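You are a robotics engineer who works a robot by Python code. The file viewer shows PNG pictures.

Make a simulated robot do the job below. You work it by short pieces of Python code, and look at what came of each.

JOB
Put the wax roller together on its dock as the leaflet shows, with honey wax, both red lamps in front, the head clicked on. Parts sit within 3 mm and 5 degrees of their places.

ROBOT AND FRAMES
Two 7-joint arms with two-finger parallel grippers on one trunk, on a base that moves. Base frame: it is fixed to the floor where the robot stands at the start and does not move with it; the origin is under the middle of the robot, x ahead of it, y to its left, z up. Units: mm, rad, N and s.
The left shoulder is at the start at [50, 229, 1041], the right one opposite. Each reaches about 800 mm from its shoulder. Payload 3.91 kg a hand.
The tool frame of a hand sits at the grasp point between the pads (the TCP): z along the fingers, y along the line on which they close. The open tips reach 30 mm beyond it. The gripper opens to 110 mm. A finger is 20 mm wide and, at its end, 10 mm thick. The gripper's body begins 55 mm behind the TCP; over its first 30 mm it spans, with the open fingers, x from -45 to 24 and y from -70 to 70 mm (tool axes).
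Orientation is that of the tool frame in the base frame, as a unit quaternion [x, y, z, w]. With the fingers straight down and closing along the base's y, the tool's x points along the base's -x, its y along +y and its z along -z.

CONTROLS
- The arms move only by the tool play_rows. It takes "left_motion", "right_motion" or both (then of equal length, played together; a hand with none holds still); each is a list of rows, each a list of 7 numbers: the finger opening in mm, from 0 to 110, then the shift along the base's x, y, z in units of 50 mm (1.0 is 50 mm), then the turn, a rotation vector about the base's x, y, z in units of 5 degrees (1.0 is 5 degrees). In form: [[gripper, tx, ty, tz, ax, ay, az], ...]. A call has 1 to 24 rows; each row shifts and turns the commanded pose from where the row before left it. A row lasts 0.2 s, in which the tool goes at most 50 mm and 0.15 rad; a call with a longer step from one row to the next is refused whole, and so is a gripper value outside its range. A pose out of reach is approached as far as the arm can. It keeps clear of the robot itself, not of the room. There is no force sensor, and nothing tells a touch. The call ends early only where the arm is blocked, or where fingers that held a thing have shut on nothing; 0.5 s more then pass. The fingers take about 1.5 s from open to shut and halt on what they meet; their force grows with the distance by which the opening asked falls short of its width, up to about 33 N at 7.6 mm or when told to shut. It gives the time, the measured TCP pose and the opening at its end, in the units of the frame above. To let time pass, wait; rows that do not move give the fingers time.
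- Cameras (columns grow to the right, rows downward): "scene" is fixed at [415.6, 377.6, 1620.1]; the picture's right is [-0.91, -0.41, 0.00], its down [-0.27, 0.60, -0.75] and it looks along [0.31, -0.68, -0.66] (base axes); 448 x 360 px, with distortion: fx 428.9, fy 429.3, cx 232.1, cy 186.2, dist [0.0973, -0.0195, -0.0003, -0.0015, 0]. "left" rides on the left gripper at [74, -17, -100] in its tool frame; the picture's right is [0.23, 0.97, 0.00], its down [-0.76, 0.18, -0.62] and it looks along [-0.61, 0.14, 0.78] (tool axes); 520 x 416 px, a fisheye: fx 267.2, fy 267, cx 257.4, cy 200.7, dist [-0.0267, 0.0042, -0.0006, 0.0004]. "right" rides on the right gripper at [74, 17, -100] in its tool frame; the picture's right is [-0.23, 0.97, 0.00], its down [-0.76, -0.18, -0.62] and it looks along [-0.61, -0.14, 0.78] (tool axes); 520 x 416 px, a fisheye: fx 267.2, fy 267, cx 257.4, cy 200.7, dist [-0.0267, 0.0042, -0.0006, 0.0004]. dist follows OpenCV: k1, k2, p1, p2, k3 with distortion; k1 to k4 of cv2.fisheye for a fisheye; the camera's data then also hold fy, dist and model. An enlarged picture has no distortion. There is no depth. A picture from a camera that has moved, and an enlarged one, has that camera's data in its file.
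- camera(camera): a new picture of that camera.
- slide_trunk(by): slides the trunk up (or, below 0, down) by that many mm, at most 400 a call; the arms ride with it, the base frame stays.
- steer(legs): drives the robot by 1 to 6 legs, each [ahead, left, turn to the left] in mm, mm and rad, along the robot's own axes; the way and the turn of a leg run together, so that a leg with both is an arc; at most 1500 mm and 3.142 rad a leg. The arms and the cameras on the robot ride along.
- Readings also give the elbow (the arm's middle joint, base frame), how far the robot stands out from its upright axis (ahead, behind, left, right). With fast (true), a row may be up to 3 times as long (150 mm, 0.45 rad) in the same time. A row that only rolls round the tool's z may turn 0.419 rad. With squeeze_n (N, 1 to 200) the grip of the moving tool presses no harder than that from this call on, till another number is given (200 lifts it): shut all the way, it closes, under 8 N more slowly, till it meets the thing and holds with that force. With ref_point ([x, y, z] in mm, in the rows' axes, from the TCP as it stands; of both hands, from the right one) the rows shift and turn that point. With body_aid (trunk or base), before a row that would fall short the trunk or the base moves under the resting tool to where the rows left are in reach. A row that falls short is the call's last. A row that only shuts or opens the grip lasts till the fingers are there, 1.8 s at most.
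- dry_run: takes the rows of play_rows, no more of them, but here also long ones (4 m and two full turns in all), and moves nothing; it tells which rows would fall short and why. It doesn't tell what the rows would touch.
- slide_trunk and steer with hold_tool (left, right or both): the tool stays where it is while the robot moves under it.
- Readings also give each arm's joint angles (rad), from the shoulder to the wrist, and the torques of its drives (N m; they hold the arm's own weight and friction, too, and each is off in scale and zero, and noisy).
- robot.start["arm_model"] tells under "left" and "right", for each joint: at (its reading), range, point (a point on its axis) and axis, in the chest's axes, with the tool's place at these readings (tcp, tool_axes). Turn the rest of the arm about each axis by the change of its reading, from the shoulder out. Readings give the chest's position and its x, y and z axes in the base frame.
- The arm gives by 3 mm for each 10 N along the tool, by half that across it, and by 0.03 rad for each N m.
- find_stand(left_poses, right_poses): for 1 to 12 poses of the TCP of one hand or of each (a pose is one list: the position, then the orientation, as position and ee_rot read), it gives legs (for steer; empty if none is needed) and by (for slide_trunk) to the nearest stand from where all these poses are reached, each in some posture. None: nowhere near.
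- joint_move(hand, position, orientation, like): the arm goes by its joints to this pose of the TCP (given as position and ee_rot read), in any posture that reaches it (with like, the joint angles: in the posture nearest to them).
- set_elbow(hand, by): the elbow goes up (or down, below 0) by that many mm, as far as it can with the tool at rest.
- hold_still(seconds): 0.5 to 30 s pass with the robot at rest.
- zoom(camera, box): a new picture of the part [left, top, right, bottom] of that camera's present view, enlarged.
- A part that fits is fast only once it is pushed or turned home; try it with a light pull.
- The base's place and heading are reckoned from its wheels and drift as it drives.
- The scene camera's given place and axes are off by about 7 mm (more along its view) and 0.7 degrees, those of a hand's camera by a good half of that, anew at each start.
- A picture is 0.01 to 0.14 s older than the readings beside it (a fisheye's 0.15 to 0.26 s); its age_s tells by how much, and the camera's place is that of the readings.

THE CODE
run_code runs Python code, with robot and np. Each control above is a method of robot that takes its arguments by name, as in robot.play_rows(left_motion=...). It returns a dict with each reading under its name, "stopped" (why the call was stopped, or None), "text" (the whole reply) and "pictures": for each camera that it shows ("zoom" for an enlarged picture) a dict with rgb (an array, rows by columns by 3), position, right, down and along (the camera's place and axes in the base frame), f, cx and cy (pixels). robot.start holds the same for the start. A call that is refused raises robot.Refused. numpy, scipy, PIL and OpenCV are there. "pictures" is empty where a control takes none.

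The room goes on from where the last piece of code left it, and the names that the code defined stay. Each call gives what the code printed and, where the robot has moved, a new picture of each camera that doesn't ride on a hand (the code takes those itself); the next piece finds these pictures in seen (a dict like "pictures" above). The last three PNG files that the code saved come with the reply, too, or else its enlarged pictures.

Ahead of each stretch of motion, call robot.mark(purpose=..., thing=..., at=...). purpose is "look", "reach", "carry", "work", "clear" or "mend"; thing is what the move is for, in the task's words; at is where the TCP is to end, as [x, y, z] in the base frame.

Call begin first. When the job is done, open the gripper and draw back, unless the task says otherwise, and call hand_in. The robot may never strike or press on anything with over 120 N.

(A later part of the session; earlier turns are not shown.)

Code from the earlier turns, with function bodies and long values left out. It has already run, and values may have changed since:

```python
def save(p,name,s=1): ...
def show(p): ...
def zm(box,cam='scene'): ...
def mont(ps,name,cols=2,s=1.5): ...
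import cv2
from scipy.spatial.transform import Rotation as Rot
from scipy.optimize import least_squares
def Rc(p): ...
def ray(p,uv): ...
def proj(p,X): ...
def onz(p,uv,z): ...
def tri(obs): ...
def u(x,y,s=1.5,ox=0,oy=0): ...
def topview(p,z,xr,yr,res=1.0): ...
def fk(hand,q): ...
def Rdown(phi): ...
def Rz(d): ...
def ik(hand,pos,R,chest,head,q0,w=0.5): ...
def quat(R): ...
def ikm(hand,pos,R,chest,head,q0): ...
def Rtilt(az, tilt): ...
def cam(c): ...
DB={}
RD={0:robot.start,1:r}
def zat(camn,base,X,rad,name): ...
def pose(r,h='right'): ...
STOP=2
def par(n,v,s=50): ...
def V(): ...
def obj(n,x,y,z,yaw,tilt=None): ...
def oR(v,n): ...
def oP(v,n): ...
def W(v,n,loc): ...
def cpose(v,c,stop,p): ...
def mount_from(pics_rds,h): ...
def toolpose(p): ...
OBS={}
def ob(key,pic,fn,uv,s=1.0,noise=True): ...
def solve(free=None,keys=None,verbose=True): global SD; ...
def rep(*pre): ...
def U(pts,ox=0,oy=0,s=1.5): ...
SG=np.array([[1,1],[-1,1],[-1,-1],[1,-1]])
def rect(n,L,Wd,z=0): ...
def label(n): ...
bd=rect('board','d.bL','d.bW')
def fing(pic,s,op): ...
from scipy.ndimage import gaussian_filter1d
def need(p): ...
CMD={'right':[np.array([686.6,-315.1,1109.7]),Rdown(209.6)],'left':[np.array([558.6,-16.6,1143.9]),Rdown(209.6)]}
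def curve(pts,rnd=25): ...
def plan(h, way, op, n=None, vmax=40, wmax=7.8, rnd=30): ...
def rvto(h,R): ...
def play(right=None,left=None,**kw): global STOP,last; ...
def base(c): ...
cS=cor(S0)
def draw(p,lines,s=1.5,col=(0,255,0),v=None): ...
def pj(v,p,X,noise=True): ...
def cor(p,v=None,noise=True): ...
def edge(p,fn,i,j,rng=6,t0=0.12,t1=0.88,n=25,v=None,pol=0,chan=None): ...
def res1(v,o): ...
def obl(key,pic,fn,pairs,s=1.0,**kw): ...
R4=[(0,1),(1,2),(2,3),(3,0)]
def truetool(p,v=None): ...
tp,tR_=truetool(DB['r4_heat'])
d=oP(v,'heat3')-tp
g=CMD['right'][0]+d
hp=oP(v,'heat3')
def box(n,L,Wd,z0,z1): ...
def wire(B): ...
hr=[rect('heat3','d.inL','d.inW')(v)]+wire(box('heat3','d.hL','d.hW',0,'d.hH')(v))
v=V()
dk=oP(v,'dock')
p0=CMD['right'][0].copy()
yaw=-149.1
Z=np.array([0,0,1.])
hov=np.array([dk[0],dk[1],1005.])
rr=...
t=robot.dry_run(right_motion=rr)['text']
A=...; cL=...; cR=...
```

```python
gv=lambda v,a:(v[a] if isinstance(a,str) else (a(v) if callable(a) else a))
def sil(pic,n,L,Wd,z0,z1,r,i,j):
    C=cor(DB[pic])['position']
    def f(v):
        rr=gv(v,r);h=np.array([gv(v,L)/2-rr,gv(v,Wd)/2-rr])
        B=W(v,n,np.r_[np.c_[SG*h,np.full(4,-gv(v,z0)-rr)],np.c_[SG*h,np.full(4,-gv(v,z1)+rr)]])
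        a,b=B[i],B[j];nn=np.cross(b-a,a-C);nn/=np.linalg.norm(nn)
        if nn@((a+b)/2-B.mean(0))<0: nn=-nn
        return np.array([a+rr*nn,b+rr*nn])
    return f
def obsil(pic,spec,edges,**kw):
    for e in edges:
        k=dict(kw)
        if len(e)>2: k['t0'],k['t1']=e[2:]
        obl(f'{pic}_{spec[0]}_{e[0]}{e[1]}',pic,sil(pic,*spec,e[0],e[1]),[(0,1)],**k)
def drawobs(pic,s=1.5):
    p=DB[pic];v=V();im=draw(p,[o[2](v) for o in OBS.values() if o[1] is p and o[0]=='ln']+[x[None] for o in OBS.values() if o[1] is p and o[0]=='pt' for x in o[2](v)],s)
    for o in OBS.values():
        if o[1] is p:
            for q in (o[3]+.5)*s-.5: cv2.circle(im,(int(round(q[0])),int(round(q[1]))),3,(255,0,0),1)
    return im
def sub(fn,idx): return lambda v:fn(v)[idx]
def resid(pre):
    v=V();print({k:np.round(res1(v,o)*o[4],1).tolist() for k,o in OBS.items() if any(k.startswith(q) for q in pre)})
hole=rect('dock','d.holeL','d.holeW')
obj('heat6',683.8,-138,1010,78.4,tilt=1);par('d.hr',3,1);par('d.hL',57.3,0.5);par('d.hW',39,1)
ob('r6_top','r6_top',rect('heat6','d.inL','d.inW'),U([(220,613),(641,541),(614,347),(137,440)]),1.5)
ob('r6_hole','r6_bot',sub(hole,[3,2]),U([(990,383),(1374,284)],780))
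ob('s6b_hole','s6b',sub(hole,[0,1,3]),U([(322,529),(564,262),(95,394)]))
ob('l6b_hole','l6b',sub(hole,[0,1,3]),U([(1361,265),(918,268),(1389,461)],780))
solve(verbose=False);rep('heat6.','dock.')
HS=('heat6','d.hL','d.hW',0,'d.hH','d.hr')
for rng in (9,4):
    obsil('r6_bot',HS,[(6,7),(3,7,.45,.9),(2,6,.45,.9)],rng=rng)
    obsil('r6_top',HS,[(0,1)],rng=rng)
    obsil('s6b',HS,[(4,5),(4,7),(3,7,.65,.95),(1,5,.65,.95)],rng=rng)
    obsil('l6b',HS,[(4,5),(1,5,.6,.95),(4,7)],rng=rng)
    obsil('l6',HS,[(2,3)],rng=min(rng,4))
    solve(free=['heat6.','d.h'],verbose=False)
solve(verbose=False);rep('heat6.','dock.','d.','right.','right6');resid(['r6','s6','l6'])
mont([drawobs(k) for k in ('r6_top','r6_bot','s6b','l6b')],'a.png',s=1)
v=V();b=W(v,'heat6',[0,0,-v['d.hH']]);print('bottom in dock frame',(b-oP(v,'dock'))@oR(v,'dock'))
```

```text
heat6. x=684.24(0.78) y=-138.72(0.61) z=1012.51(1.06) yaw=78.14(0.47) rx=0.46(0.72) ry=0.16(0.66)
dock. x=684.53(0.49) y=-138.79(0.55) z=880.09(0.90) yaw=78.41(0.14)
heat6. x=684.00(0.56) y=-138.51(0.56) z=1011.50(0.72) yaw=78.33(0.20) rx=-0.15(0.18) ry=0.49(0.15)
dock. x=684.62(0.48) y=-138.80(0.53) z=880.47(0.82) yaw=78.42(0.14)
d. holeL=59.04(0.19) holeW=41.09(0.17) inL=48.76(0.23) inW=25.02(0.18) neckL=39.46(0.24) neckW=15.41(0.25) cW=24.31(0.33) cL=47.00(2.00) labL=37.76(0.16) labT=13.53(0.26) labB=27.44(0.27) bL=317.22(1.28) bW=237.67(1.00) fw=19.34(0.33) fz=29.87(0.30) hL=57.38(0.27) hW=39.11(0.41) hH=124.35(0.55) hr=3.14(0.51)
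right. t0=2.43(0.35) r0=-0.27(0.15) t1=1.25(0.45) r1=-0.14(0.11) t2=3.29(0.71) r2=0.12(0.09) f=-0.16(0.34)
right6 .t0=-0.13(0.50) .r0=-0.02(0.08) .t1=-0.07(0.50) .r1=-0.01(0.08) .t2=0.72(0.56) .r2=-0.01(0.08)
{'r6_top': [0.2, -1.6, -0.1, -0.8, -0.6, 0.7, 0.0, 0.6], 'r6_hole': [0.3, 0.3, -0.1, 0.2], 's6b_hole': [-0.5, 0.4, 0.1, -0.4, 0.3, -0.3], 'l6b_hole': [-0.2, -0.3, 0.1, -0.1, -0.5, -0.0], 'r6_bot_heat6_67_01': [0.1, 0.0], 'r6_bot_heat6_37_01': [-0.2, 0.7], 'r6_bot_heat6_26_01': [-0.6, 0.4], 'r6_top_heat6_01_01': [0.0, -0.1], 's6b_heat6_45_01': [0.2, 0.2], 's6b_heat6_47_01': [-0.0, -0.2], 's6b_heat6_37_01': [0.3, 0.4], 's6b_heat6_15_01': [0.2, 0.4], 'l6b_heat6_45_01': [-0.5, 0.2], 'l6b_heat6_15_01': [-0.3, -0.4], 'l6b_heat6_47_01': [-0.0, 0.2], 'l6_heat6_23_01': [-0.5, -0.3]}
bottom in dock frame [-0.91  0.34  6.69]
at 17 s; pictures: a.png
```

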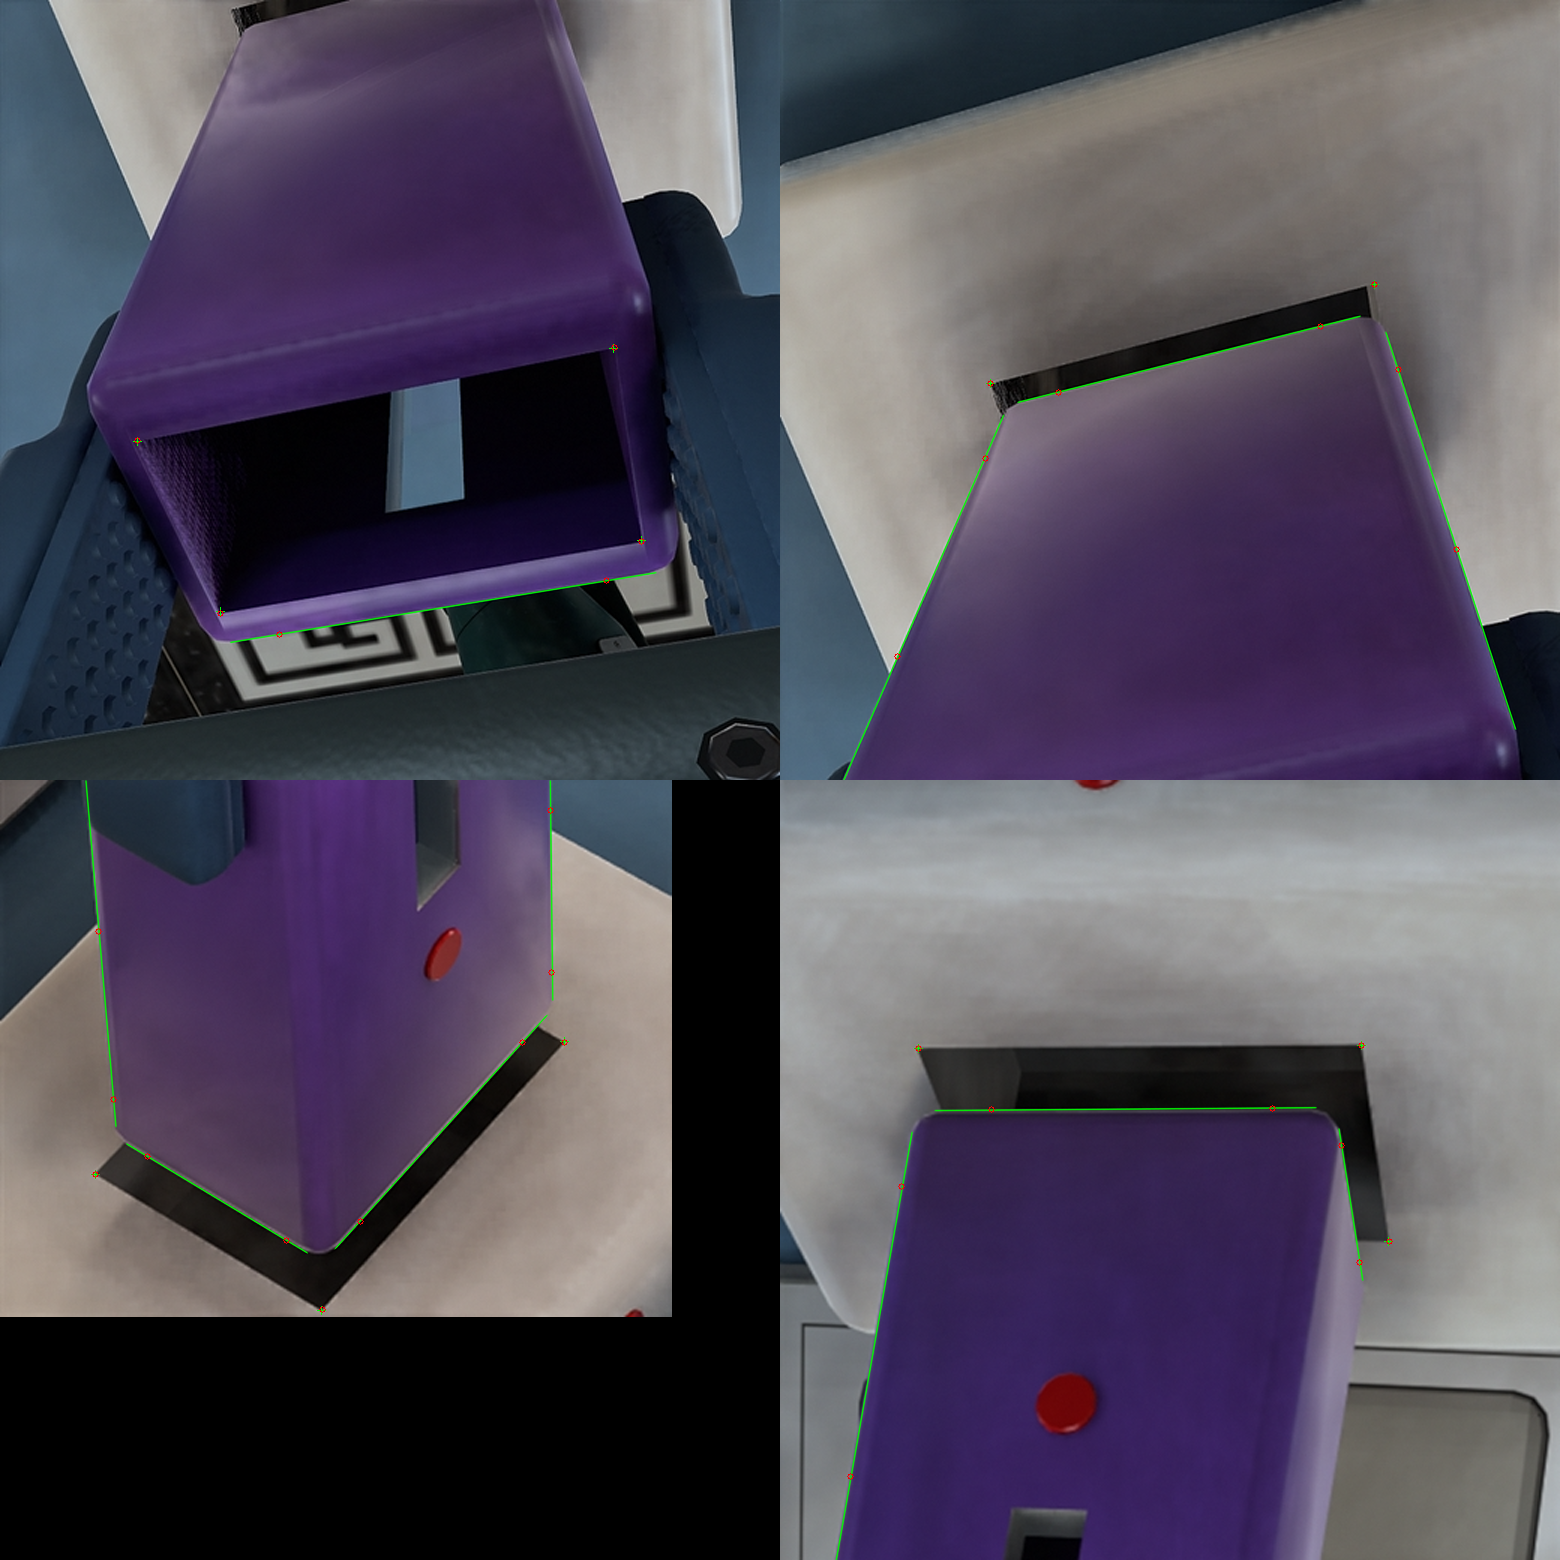

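```python
par('d.holeD',26)
hb=rect('dock','d.holeL','d.holeW','d.holeD')
ob('l3_hb','l3_dock',sub(hb,[2]),U([(250,417)]),1.5);ob('l1_hb','l1_dock',sub(hb,[2]),U([(1145,392)],780),1.5);ob('l6_hb','l6b',sub(hb,[2]),U([(1022,293)],780),1.5)
solve(free=['d.holeD']);rep('d.holeD')
def align(Robj,Pobj,Rgoal,Pgoal,tp):
    # commanded TCP position and rotation vector which bring a held thing's point and axes to a goal
    D=Rgoal@Robj.T;new=Pgoal+D@(tp-Pobj)
    return CMD['right'][0]+new-tp,np.degrees(Rot.from_matrix(D).as_rotvec())
def row(op,d=(0,0,0),rv=(0,0,0)): return [float(op),*(np.array(d,float)/50).tolist(),*(np.array(rv,float)/5).tolist()]
v=V();tp,_=truetool(DB['r6_top']);D=v['d.holeD']
g,rv=align(oR(v,'heat6'),b,oR(v,'dock'),oP(v,'dock')+[0,0,3.5],tp);d=g-CMD['right'][0];print(d,rv)
if 15<D<32:
    rr=[row(0,d,rv),row(0,[0,0,-3]),row(0,[0,0,-4.5])]+[row(0,[0,0,-(D-9)/3])]*3+[row(0,[0,0,-3.5]),row(0,[0,0,-2.5])]
    robot.mark(purpose='carry',thing='purple heater into the dock',at=(g+[0,0,-3.5-D]).tolist())
    r=play(right=rr)
    cR=base('right');cL=base('left')
    A=[zat('right',cR,CMD['right'][0]+[0,0,-10],42,'r7_top'),zat('right',cR,dk+[10,0,10],50,'r7_bot'),zat('scene',cS,dk+[0,0,45],65,'s7'),zat('left',cL,dk+[0,0,45],70,'l7')]
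    obj('heat7',*(oP(v,'dock')+[0,0,v['d.hH']-D]),v['dock.yaw'],tilt=1);v=V()
    hr=[rect('heat7','d.inL','d.inW')(v),hole(v)]
    mont([draw(a,hr) for a in A],'a.png',s=1)
```

```text
rms px {'l3_hb': 1.3, 'l1_hb': 0.3, 'l6_hb': 0.0}
d.holeD =25.74(0.27)
[ 0.62 -0.23 -3.19] [0.51 0.05 0.1 ]
stop 7 t 18.6 stopped: None ["right joints allow a turn about the tool's z of: [1.222, -4.712]"]
right [ 683.6 -137.7  972.5] err [-0.9   0.61  0.92] rot err [-0.28  0.04 -0.09] open 57.4 
  q [-0.984, 2.342, 0.864, 2.054, -1.314, 1.164, 1.775] tau [9.72, 2.45, 4.49, -0.66, -0.22, -0.16, 0.01] elbow [664.6, -416.6, 1274.5] chest [233.1, -155.7, 1160.4]
at 19 s; pictures: scene, a.png
```

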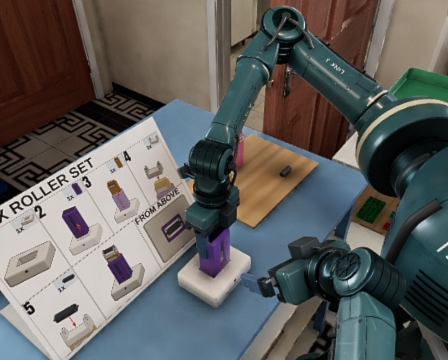

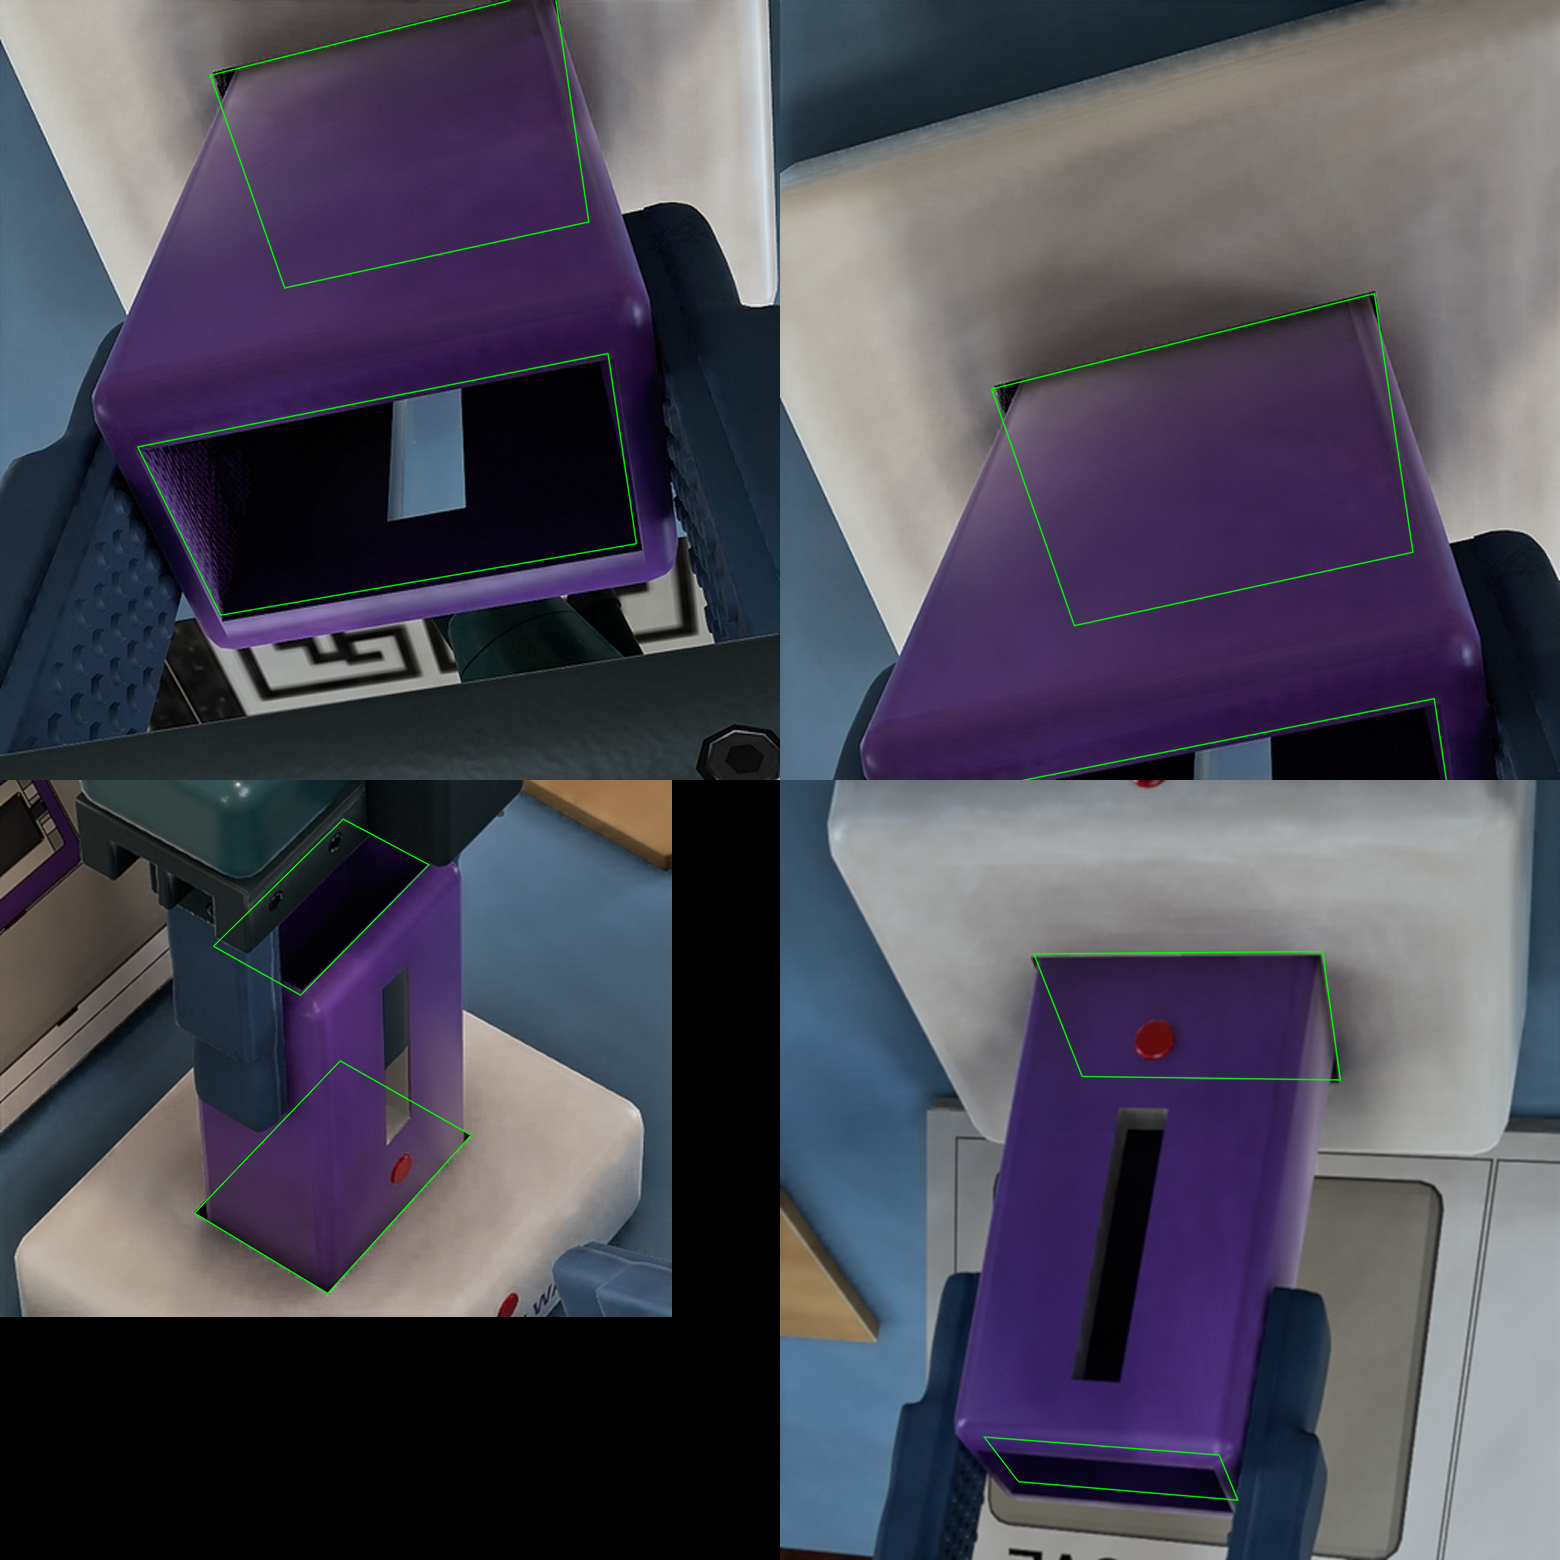

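```python
old=toolpose(DB['r7_top'])[0]
A=[zat('right',cR,CMD['right'][0]+[0,0,-10],42,'r7_top'),zat('right',cR,dk+[10,0,10],50,'r7_bot'),zat('scene',cS,dk+[0,0,45],65,'s7'),zat('left',cL,dk+[0,0,45],70,'l7')]
print(old,toolpose(DB['r7_top'])[0],CMD['right'][0],[a['age_s'] for a in A])
mont([draw(a,hr) for a in A],'a.png',s=1)
def jac(r,h='right'):
    q=np.array(r[h+'_joint angles']);p0,R0,_=fk(h,q);J=np.zeros((6,7));Rb=np.array(r['chest axes']).T
    for i in range(7):
        dq=q.copy();dq[i]+=1e-5;p,R,_=fk(h,dq)
        J[:3,i]=Rb@(p-p0)/1e-5/1000;J[3:,i]=Rb@Rot.from_matrix(R@R0.T).as_rotvec()/1e-5
    return J
def force(r,ref):
    J=jac(r);dt=np.array(r['right_joint torques'])-np.array(ref['right_joint torques'])
    return -np.linalg.lstsq(J[:3].T,dt,rcond=None)[0]
print('force on tool',force(RD[7],RD[6]))
```

```text
[ 683.91 -139.41  972.35] [ 683.91 -139.41  972.35] [ 684.5  -138.31  971.58] [0.207, 0.207, 0.116, 0.191]
force on tool [ 0.26 -1.4   3.64]
at 19 s; pictures: a.png
```

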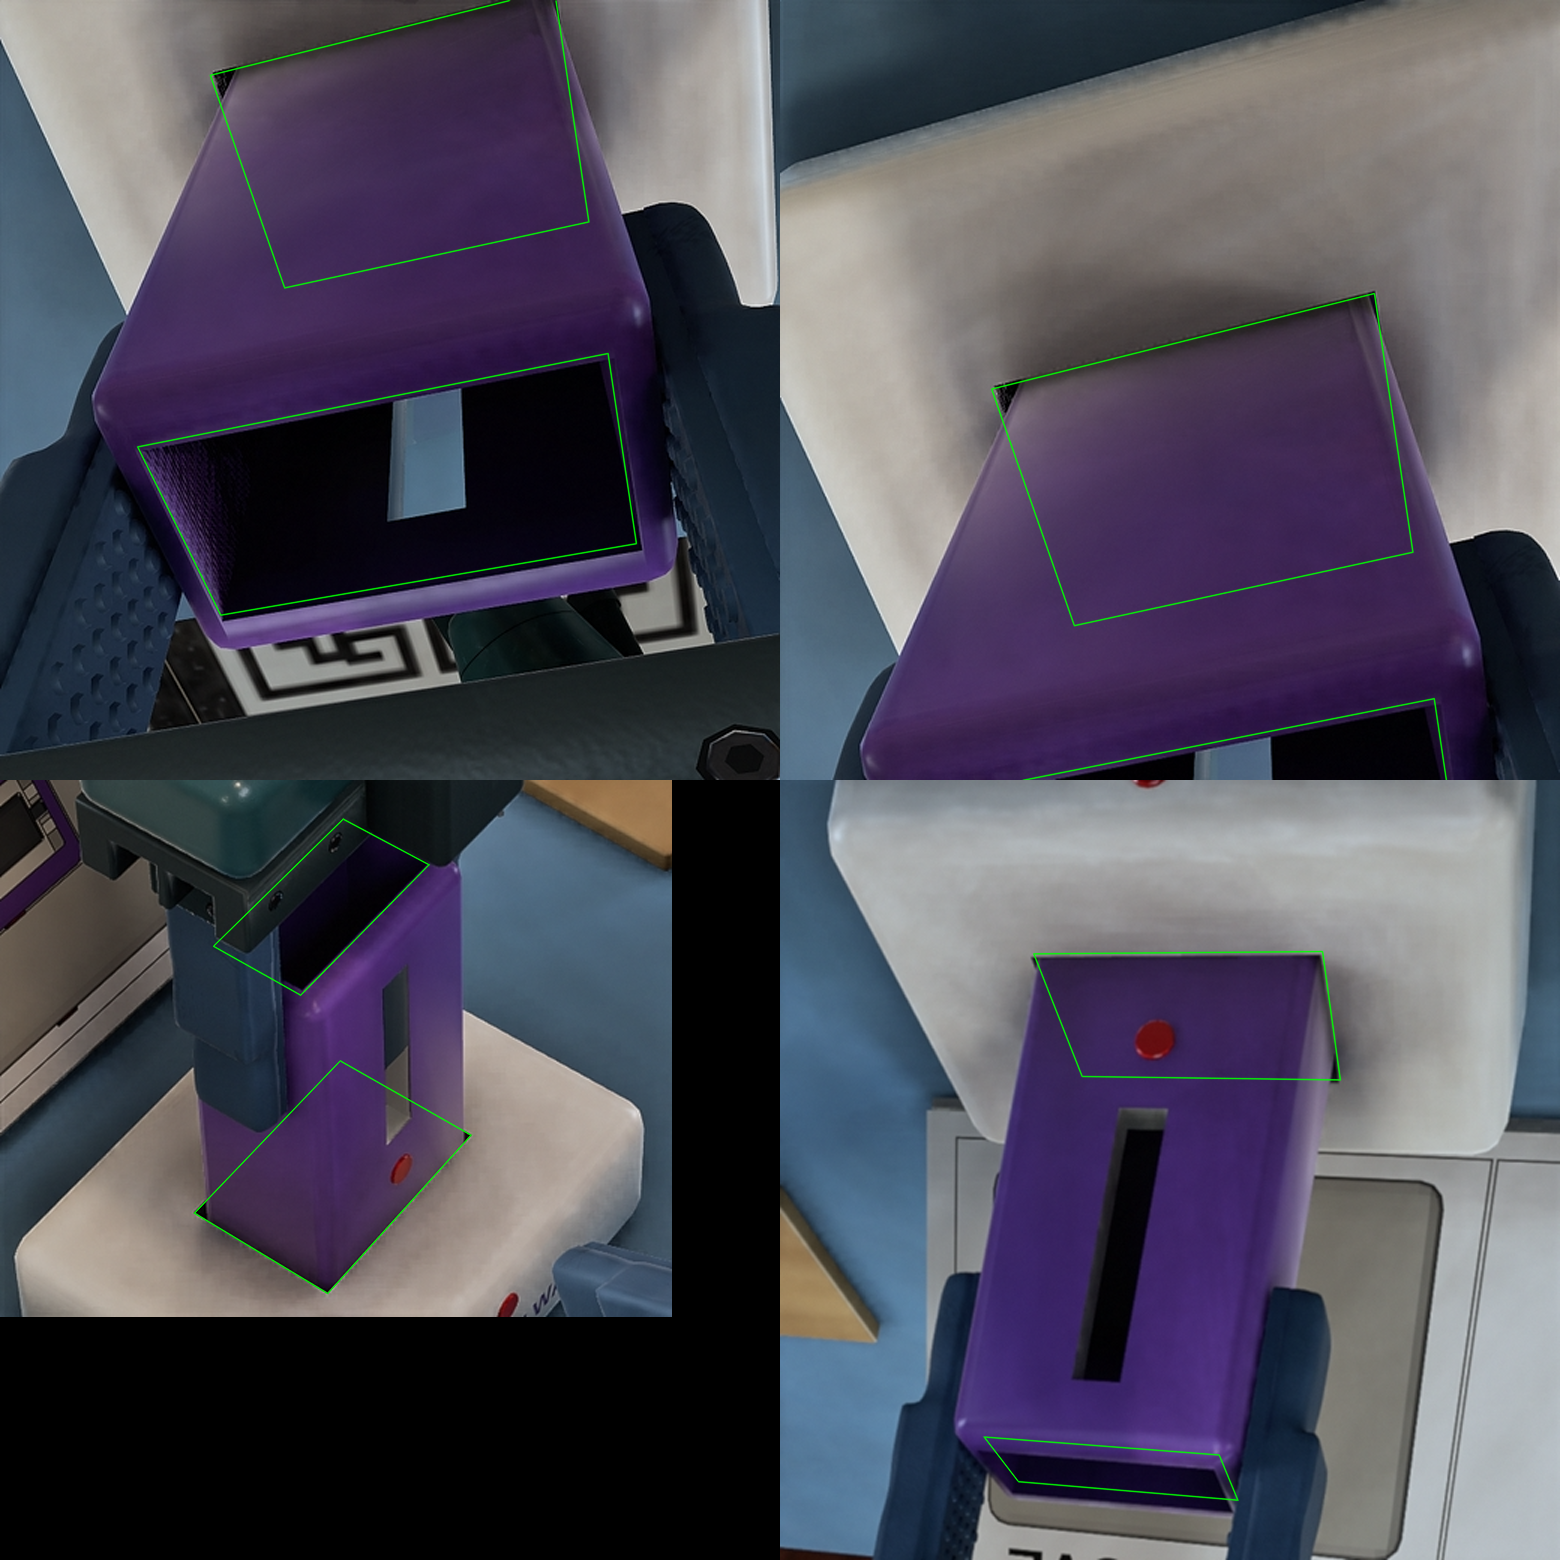

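```python
v=V()
a=zat('left',cL,oP(v,'heat7'),40,'l7t');s=zat('scene',cS,oP(v,'heat7')+[0,0,-20],40,'s7t')
h6=[rect('heat6','d.inL','d.inW')(v),hole(v)]+wire(box('heat6','d.hL','d.hW',0,'d.hH')(v))
mont([draw(DB['l6'],h6),draw(a,hr),draw(DB['s6'],h6),draw(s,hr)],'a.png',s=1)
for k in ('l3_dock','l6','l6b','l7','l7t'): print(k,DB[k]['position'],DB[k]['along'].round(4).tolist(),DB[k]['f'])
```

```text
l3_dock [ 402.3   11.1 1091.1] [0.8894, -0.4514, -0.072] 1265.1
l6 [ 402.2   10.9 1091.1] [0.8893, -0.4516, -0.0724] 859.3
l6b [ 402.2   10.9 1091.1] [0.8893, -0.4516, -0.0724] 1634.2
l7 [ 402.1   11.  1091.1] [0.8895, -0.4513, -0.0722] 1064.6
l7t [ 402.1   11.  1091.1] [0.8895, -0.4513, -0.0722] 1939.8
at 19 s; pictures: a.png
```

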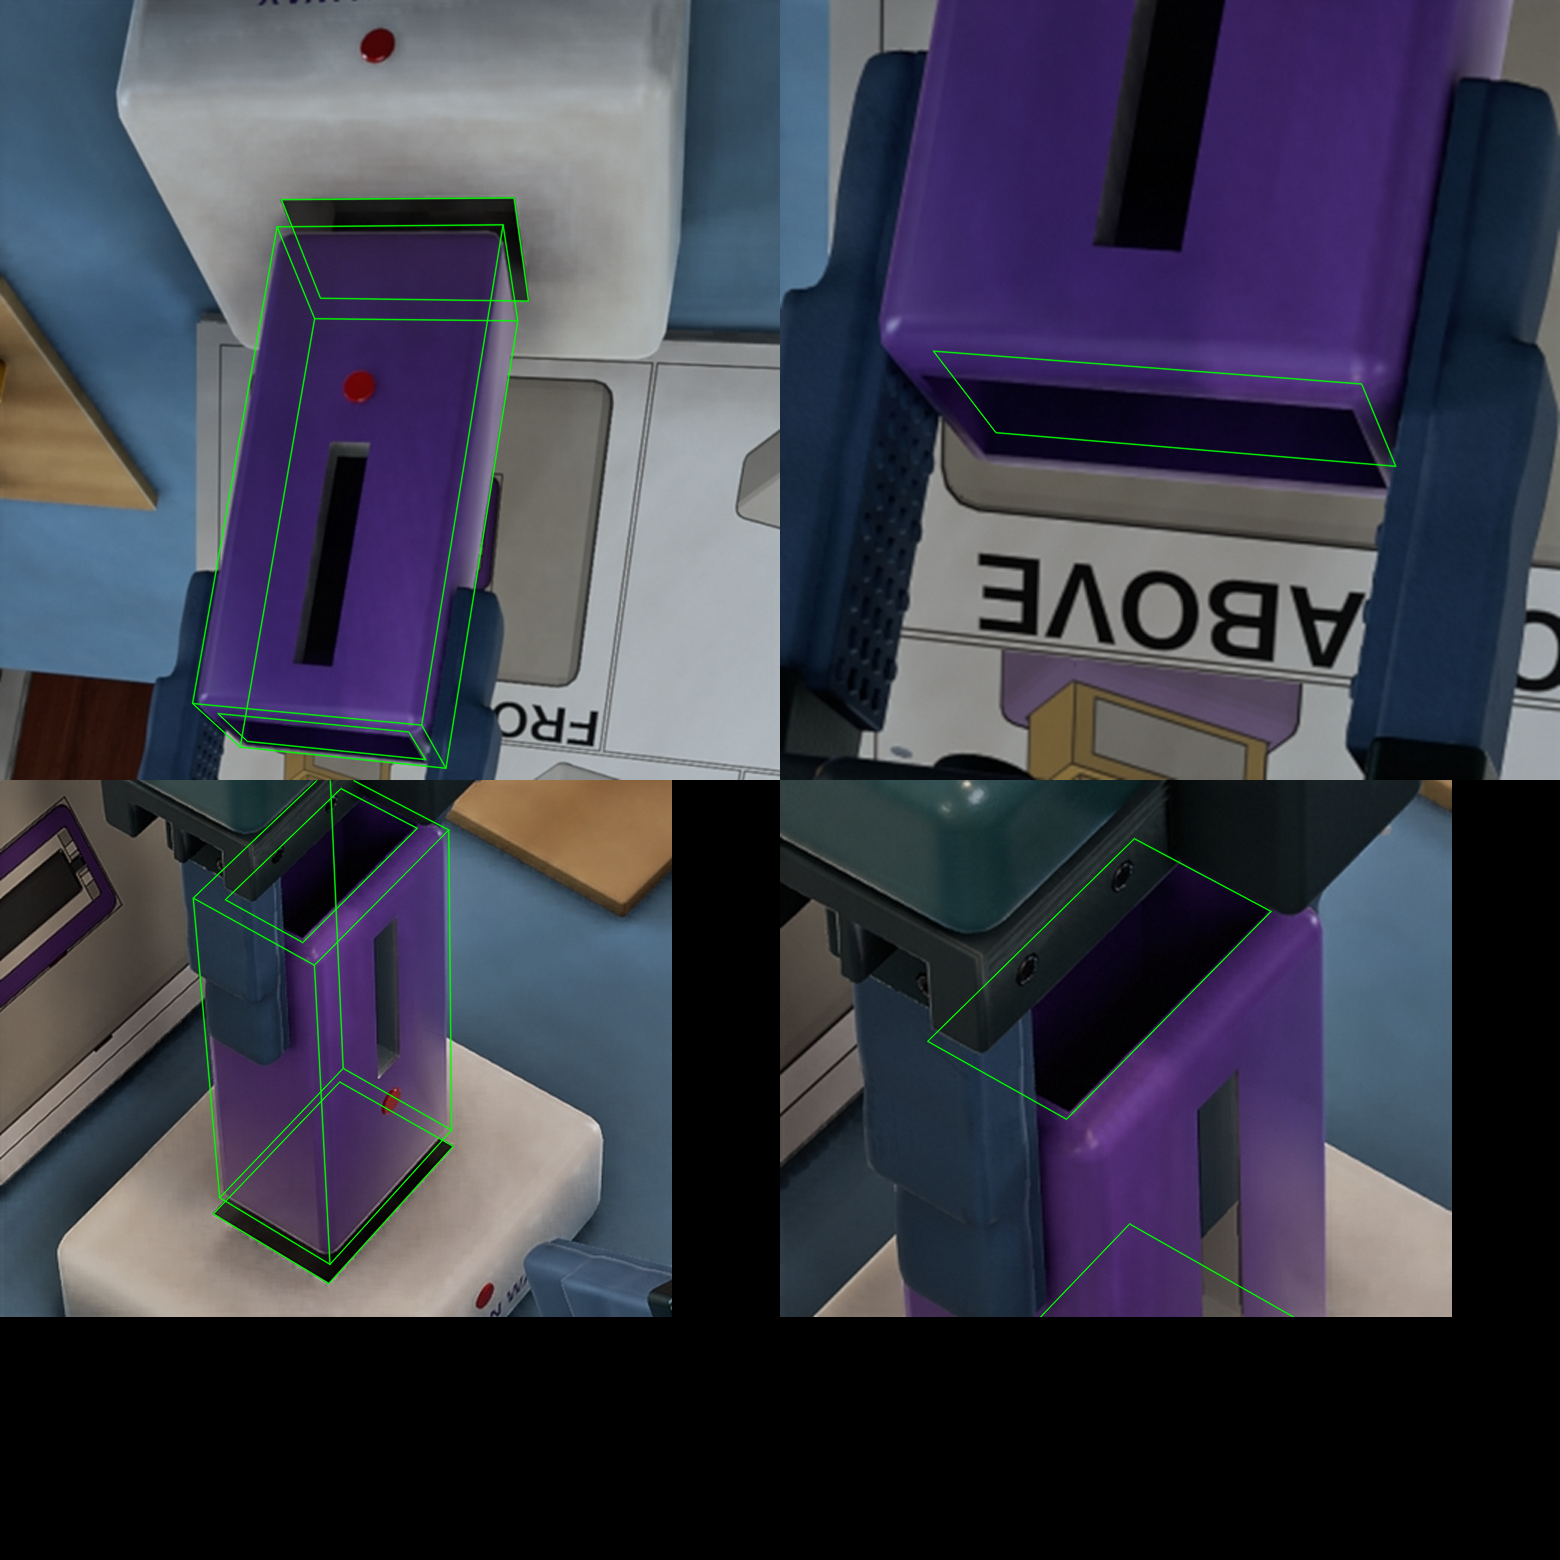

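```python
robot.mark(purpose='work',thing='press the heater home in the dock',at=(CMD['right'][0]+[0,0,-3]).tolist())
r=play(right=[row(0,[0,0,-1.5]),row(0,[0,0,-1.5]),row(0),row(0)])
print('force',force(r,RD[6]))
A=[zat('right',cR,CMD['right'][0]+[0,0,-7],42,'r8_top'),zat('left',cL,oP(v,'heat7'),40,'l8t'),zat('scene',cS,oP(v,'heat7')+[0,0,-20],40,'s8t'),zat('left',cL,dk+[0,0,45],70,'l8')]
print(toolpose(DB['r8_top'])[0])
mont([draw(a,hr) for a in A],'a.png',s=1)
```

```text
stop 8 t 19.5 stopped: None ["right joints allow a turn about the tool's z of: [1.222, -4.712]"]
right [ 683.7 -137.6  972.5] err [-0.8   0.71  3.92] rot err [-0.39  0.05 -0.09] open 57.4 
  q [-0.986, 2.346, 0.862, 2.051, -1.312, 1.164, 1.773] tau [8.06, 2.2, 3.74, -0.84, -0.45, -0.53, 0.03] elbow [667.1, -418.7, 1276.4] chest [233.6, -155.8, 1160.4]
force [-1.15 -2.91  8.92]
[ 683.9  -139.28  972.23]
at 20 s; pictures: scene, a.png
```

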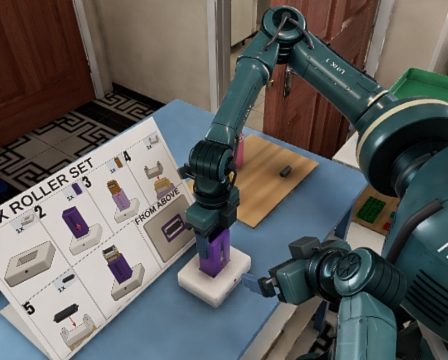

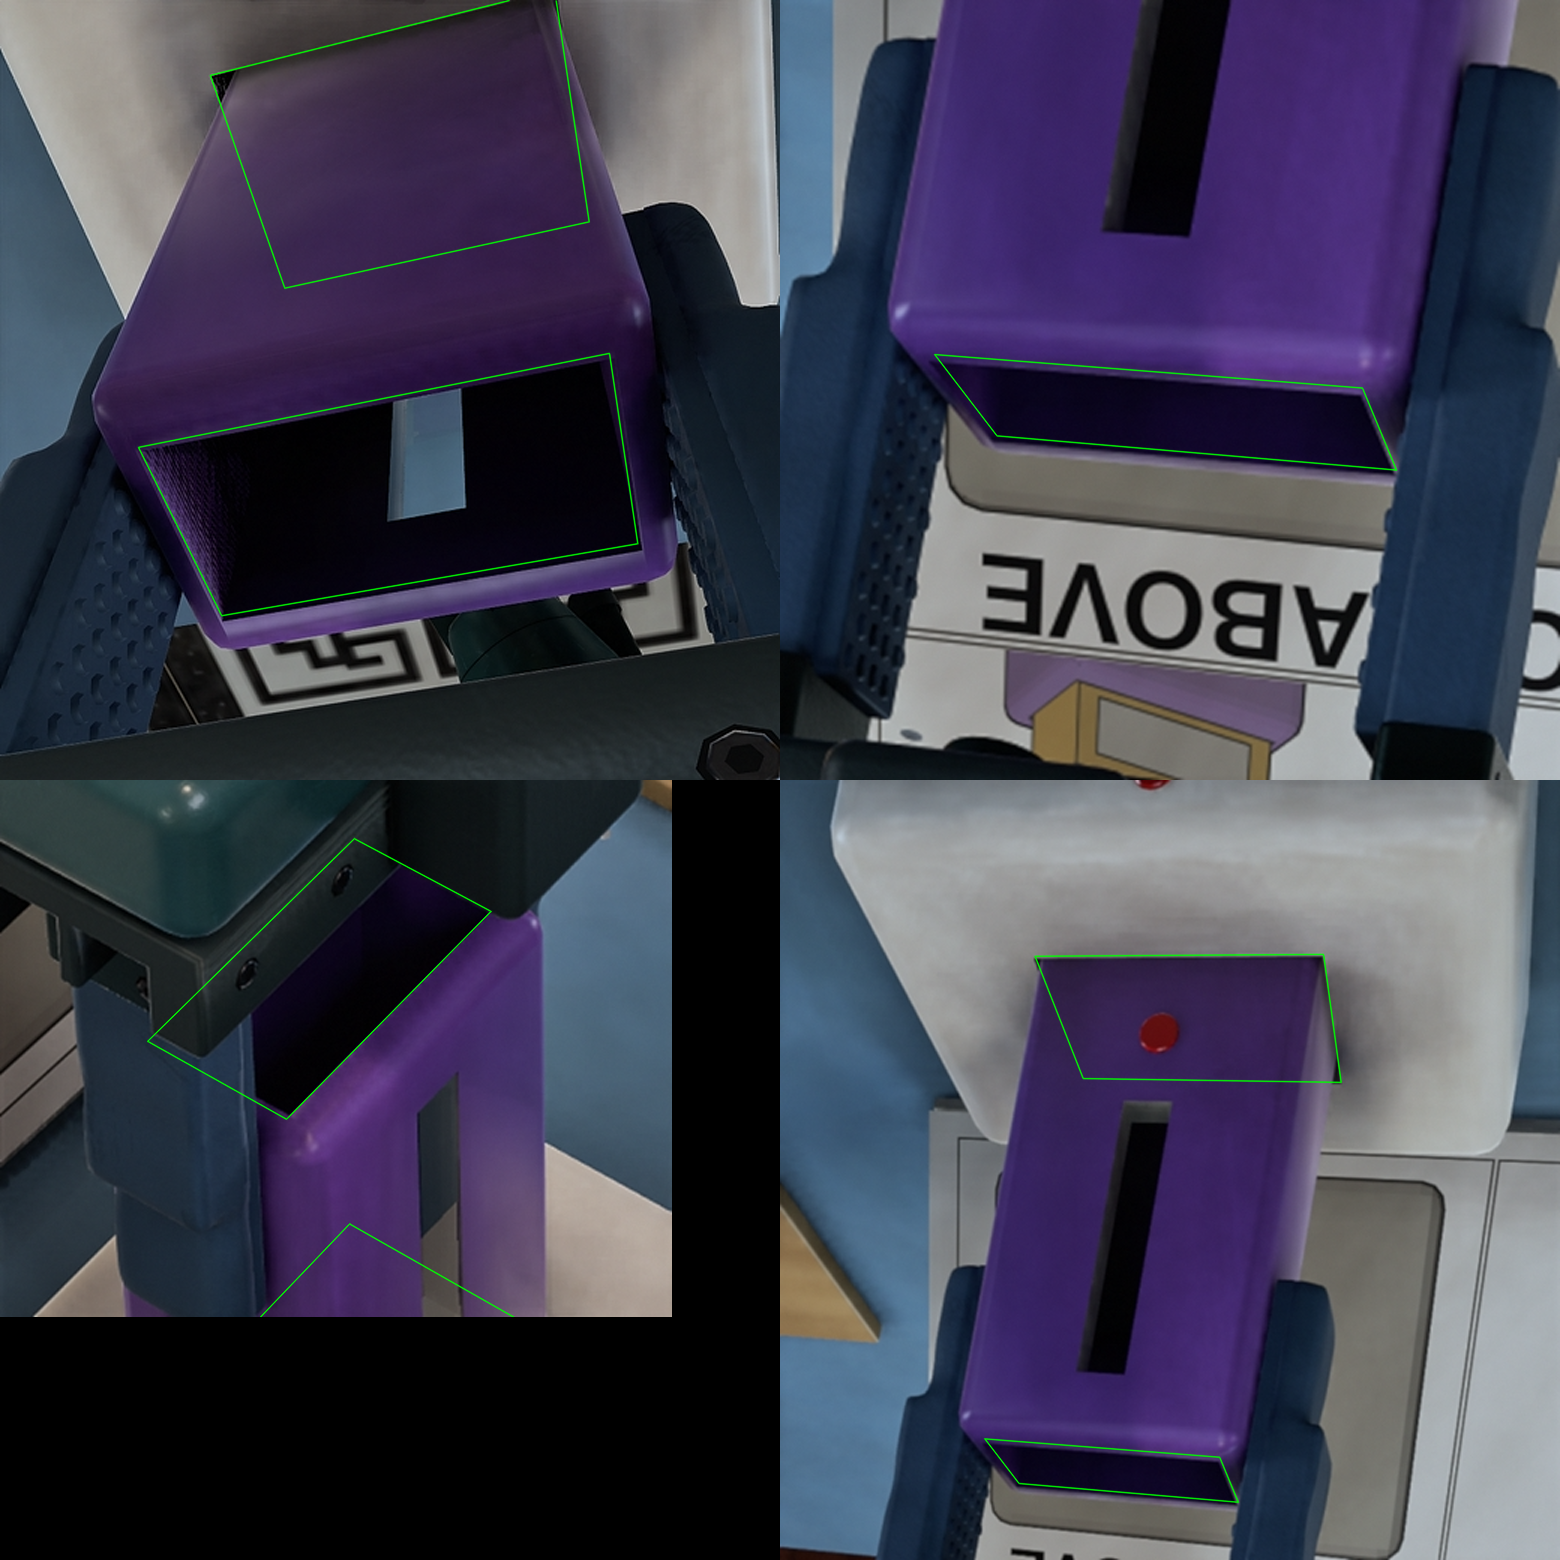

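```python
v=V()
for dep in (75,80,85,90): print(dep,(pj(v,DB['r3_heat'],W(v,'heat2',[24.4,12.5,-dep]))+.5)*1.5-.5)
p0=CMD['right'][0].copy();hn=oP(v,'honey')
robot.mark(purpose='clear',thing='purple heater',at=(p0+[0,0,3.5]).tolist())
r=play(right=[row(0,[0,0,3]),row(70)])
p0=CMD['right'][0].copy();Rg=Rdown(v['honey.yaw']-90);rv=rvto('right',Rg)
hov=hn+[0,0,45]
rr=plan('right',[(p0+[0,0,66],0*rv),(hov+[0,0,25],rv),(hov,rv)],70,vmax=40,rnd=25)+[row(70)]
t=robot.dry_run(right_motion=rr)['text'];print(len(rr),t)
if t.startswith('every'):
    robot.mark(purpose='reach',thing='honey wax cartridge',at=(hn+[0,0,6]).tolist())
    r=play(right=rr)
    cR=base('right');cL=base('left')
    A=[zat('right',cR,hn+[0,0,-15],42,'r10_honey'),zat('left',cL,hn+[0,0,-50],75,'l10_honey'),zat('scene',cS,hn+[0,0,-50],70,'s10_honey'),zat('right',cR,[830,-430,860],45,'r10_head')]
    hr=[rect('honey','d.neckL','d.neckW')(v),label('honey')(v)]
    mont([draw(a,hr) for a in A],'a.png',s=1)
    B=[zat('left',cL,dk+[0,0,45],70,'l10_heat'),zat('scene',cS,dk+[0,0,50],65,'s10_heat'),cR]
    hr=[rect('heat7','d.inL','d.inW')(v),hole(v)]
    mont([draw(B[0],hr),draw(B[1],hr),draw(cR,[])],'b.png',s=1)
```

```text
75 [[279.98 345.03]]
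80 [[285.93 337.54]]
85 [[291.68 330.3 ]]
90 [[297.24 323.3 ]]
stop 9 t 20.2 stopped: None ["right joints allow a turn about the tool's z of: [1.222, -4.712]"]
right [ 682.8 -140.1  972.3] err [-1.7  -1.79  0.72] rot err [-0.02  0.25 -0.09] open 69.8 
  q [-0.984, 2.34, 0.86, 2.056, -1.318, 1.157, 1.775] tau [10.37, 2.32, 4.73, -0.43, -0.18, -0.03, 0.02] elbow [664.8, -419.2, 1273.7] chest [232.9, -155.0, 1160.9]
11 every row is in reach
stop 10 t 22.6 stopped: None ["right joints allow a turn about the tool's z of: [2.269, -3.665]"]
right [ 755.5 -370.8 1005.6] err [-1.02 -0.24 -0.19] rot err [ 0.09  0.24 -0.17] open 69.8 
  q [-0.606, 1.545, 0.737, 1.974, -1.536, 1.702, 0.693] tau [5.03, 9.22, 5.76, 0.7, -0.04, -0.03, 0.02] elbow [555.7, -593.5, 1155.6] chest [232.9, -155.0, 1161.4]
at 23 s; pictures: scene, a.png, b.png
```

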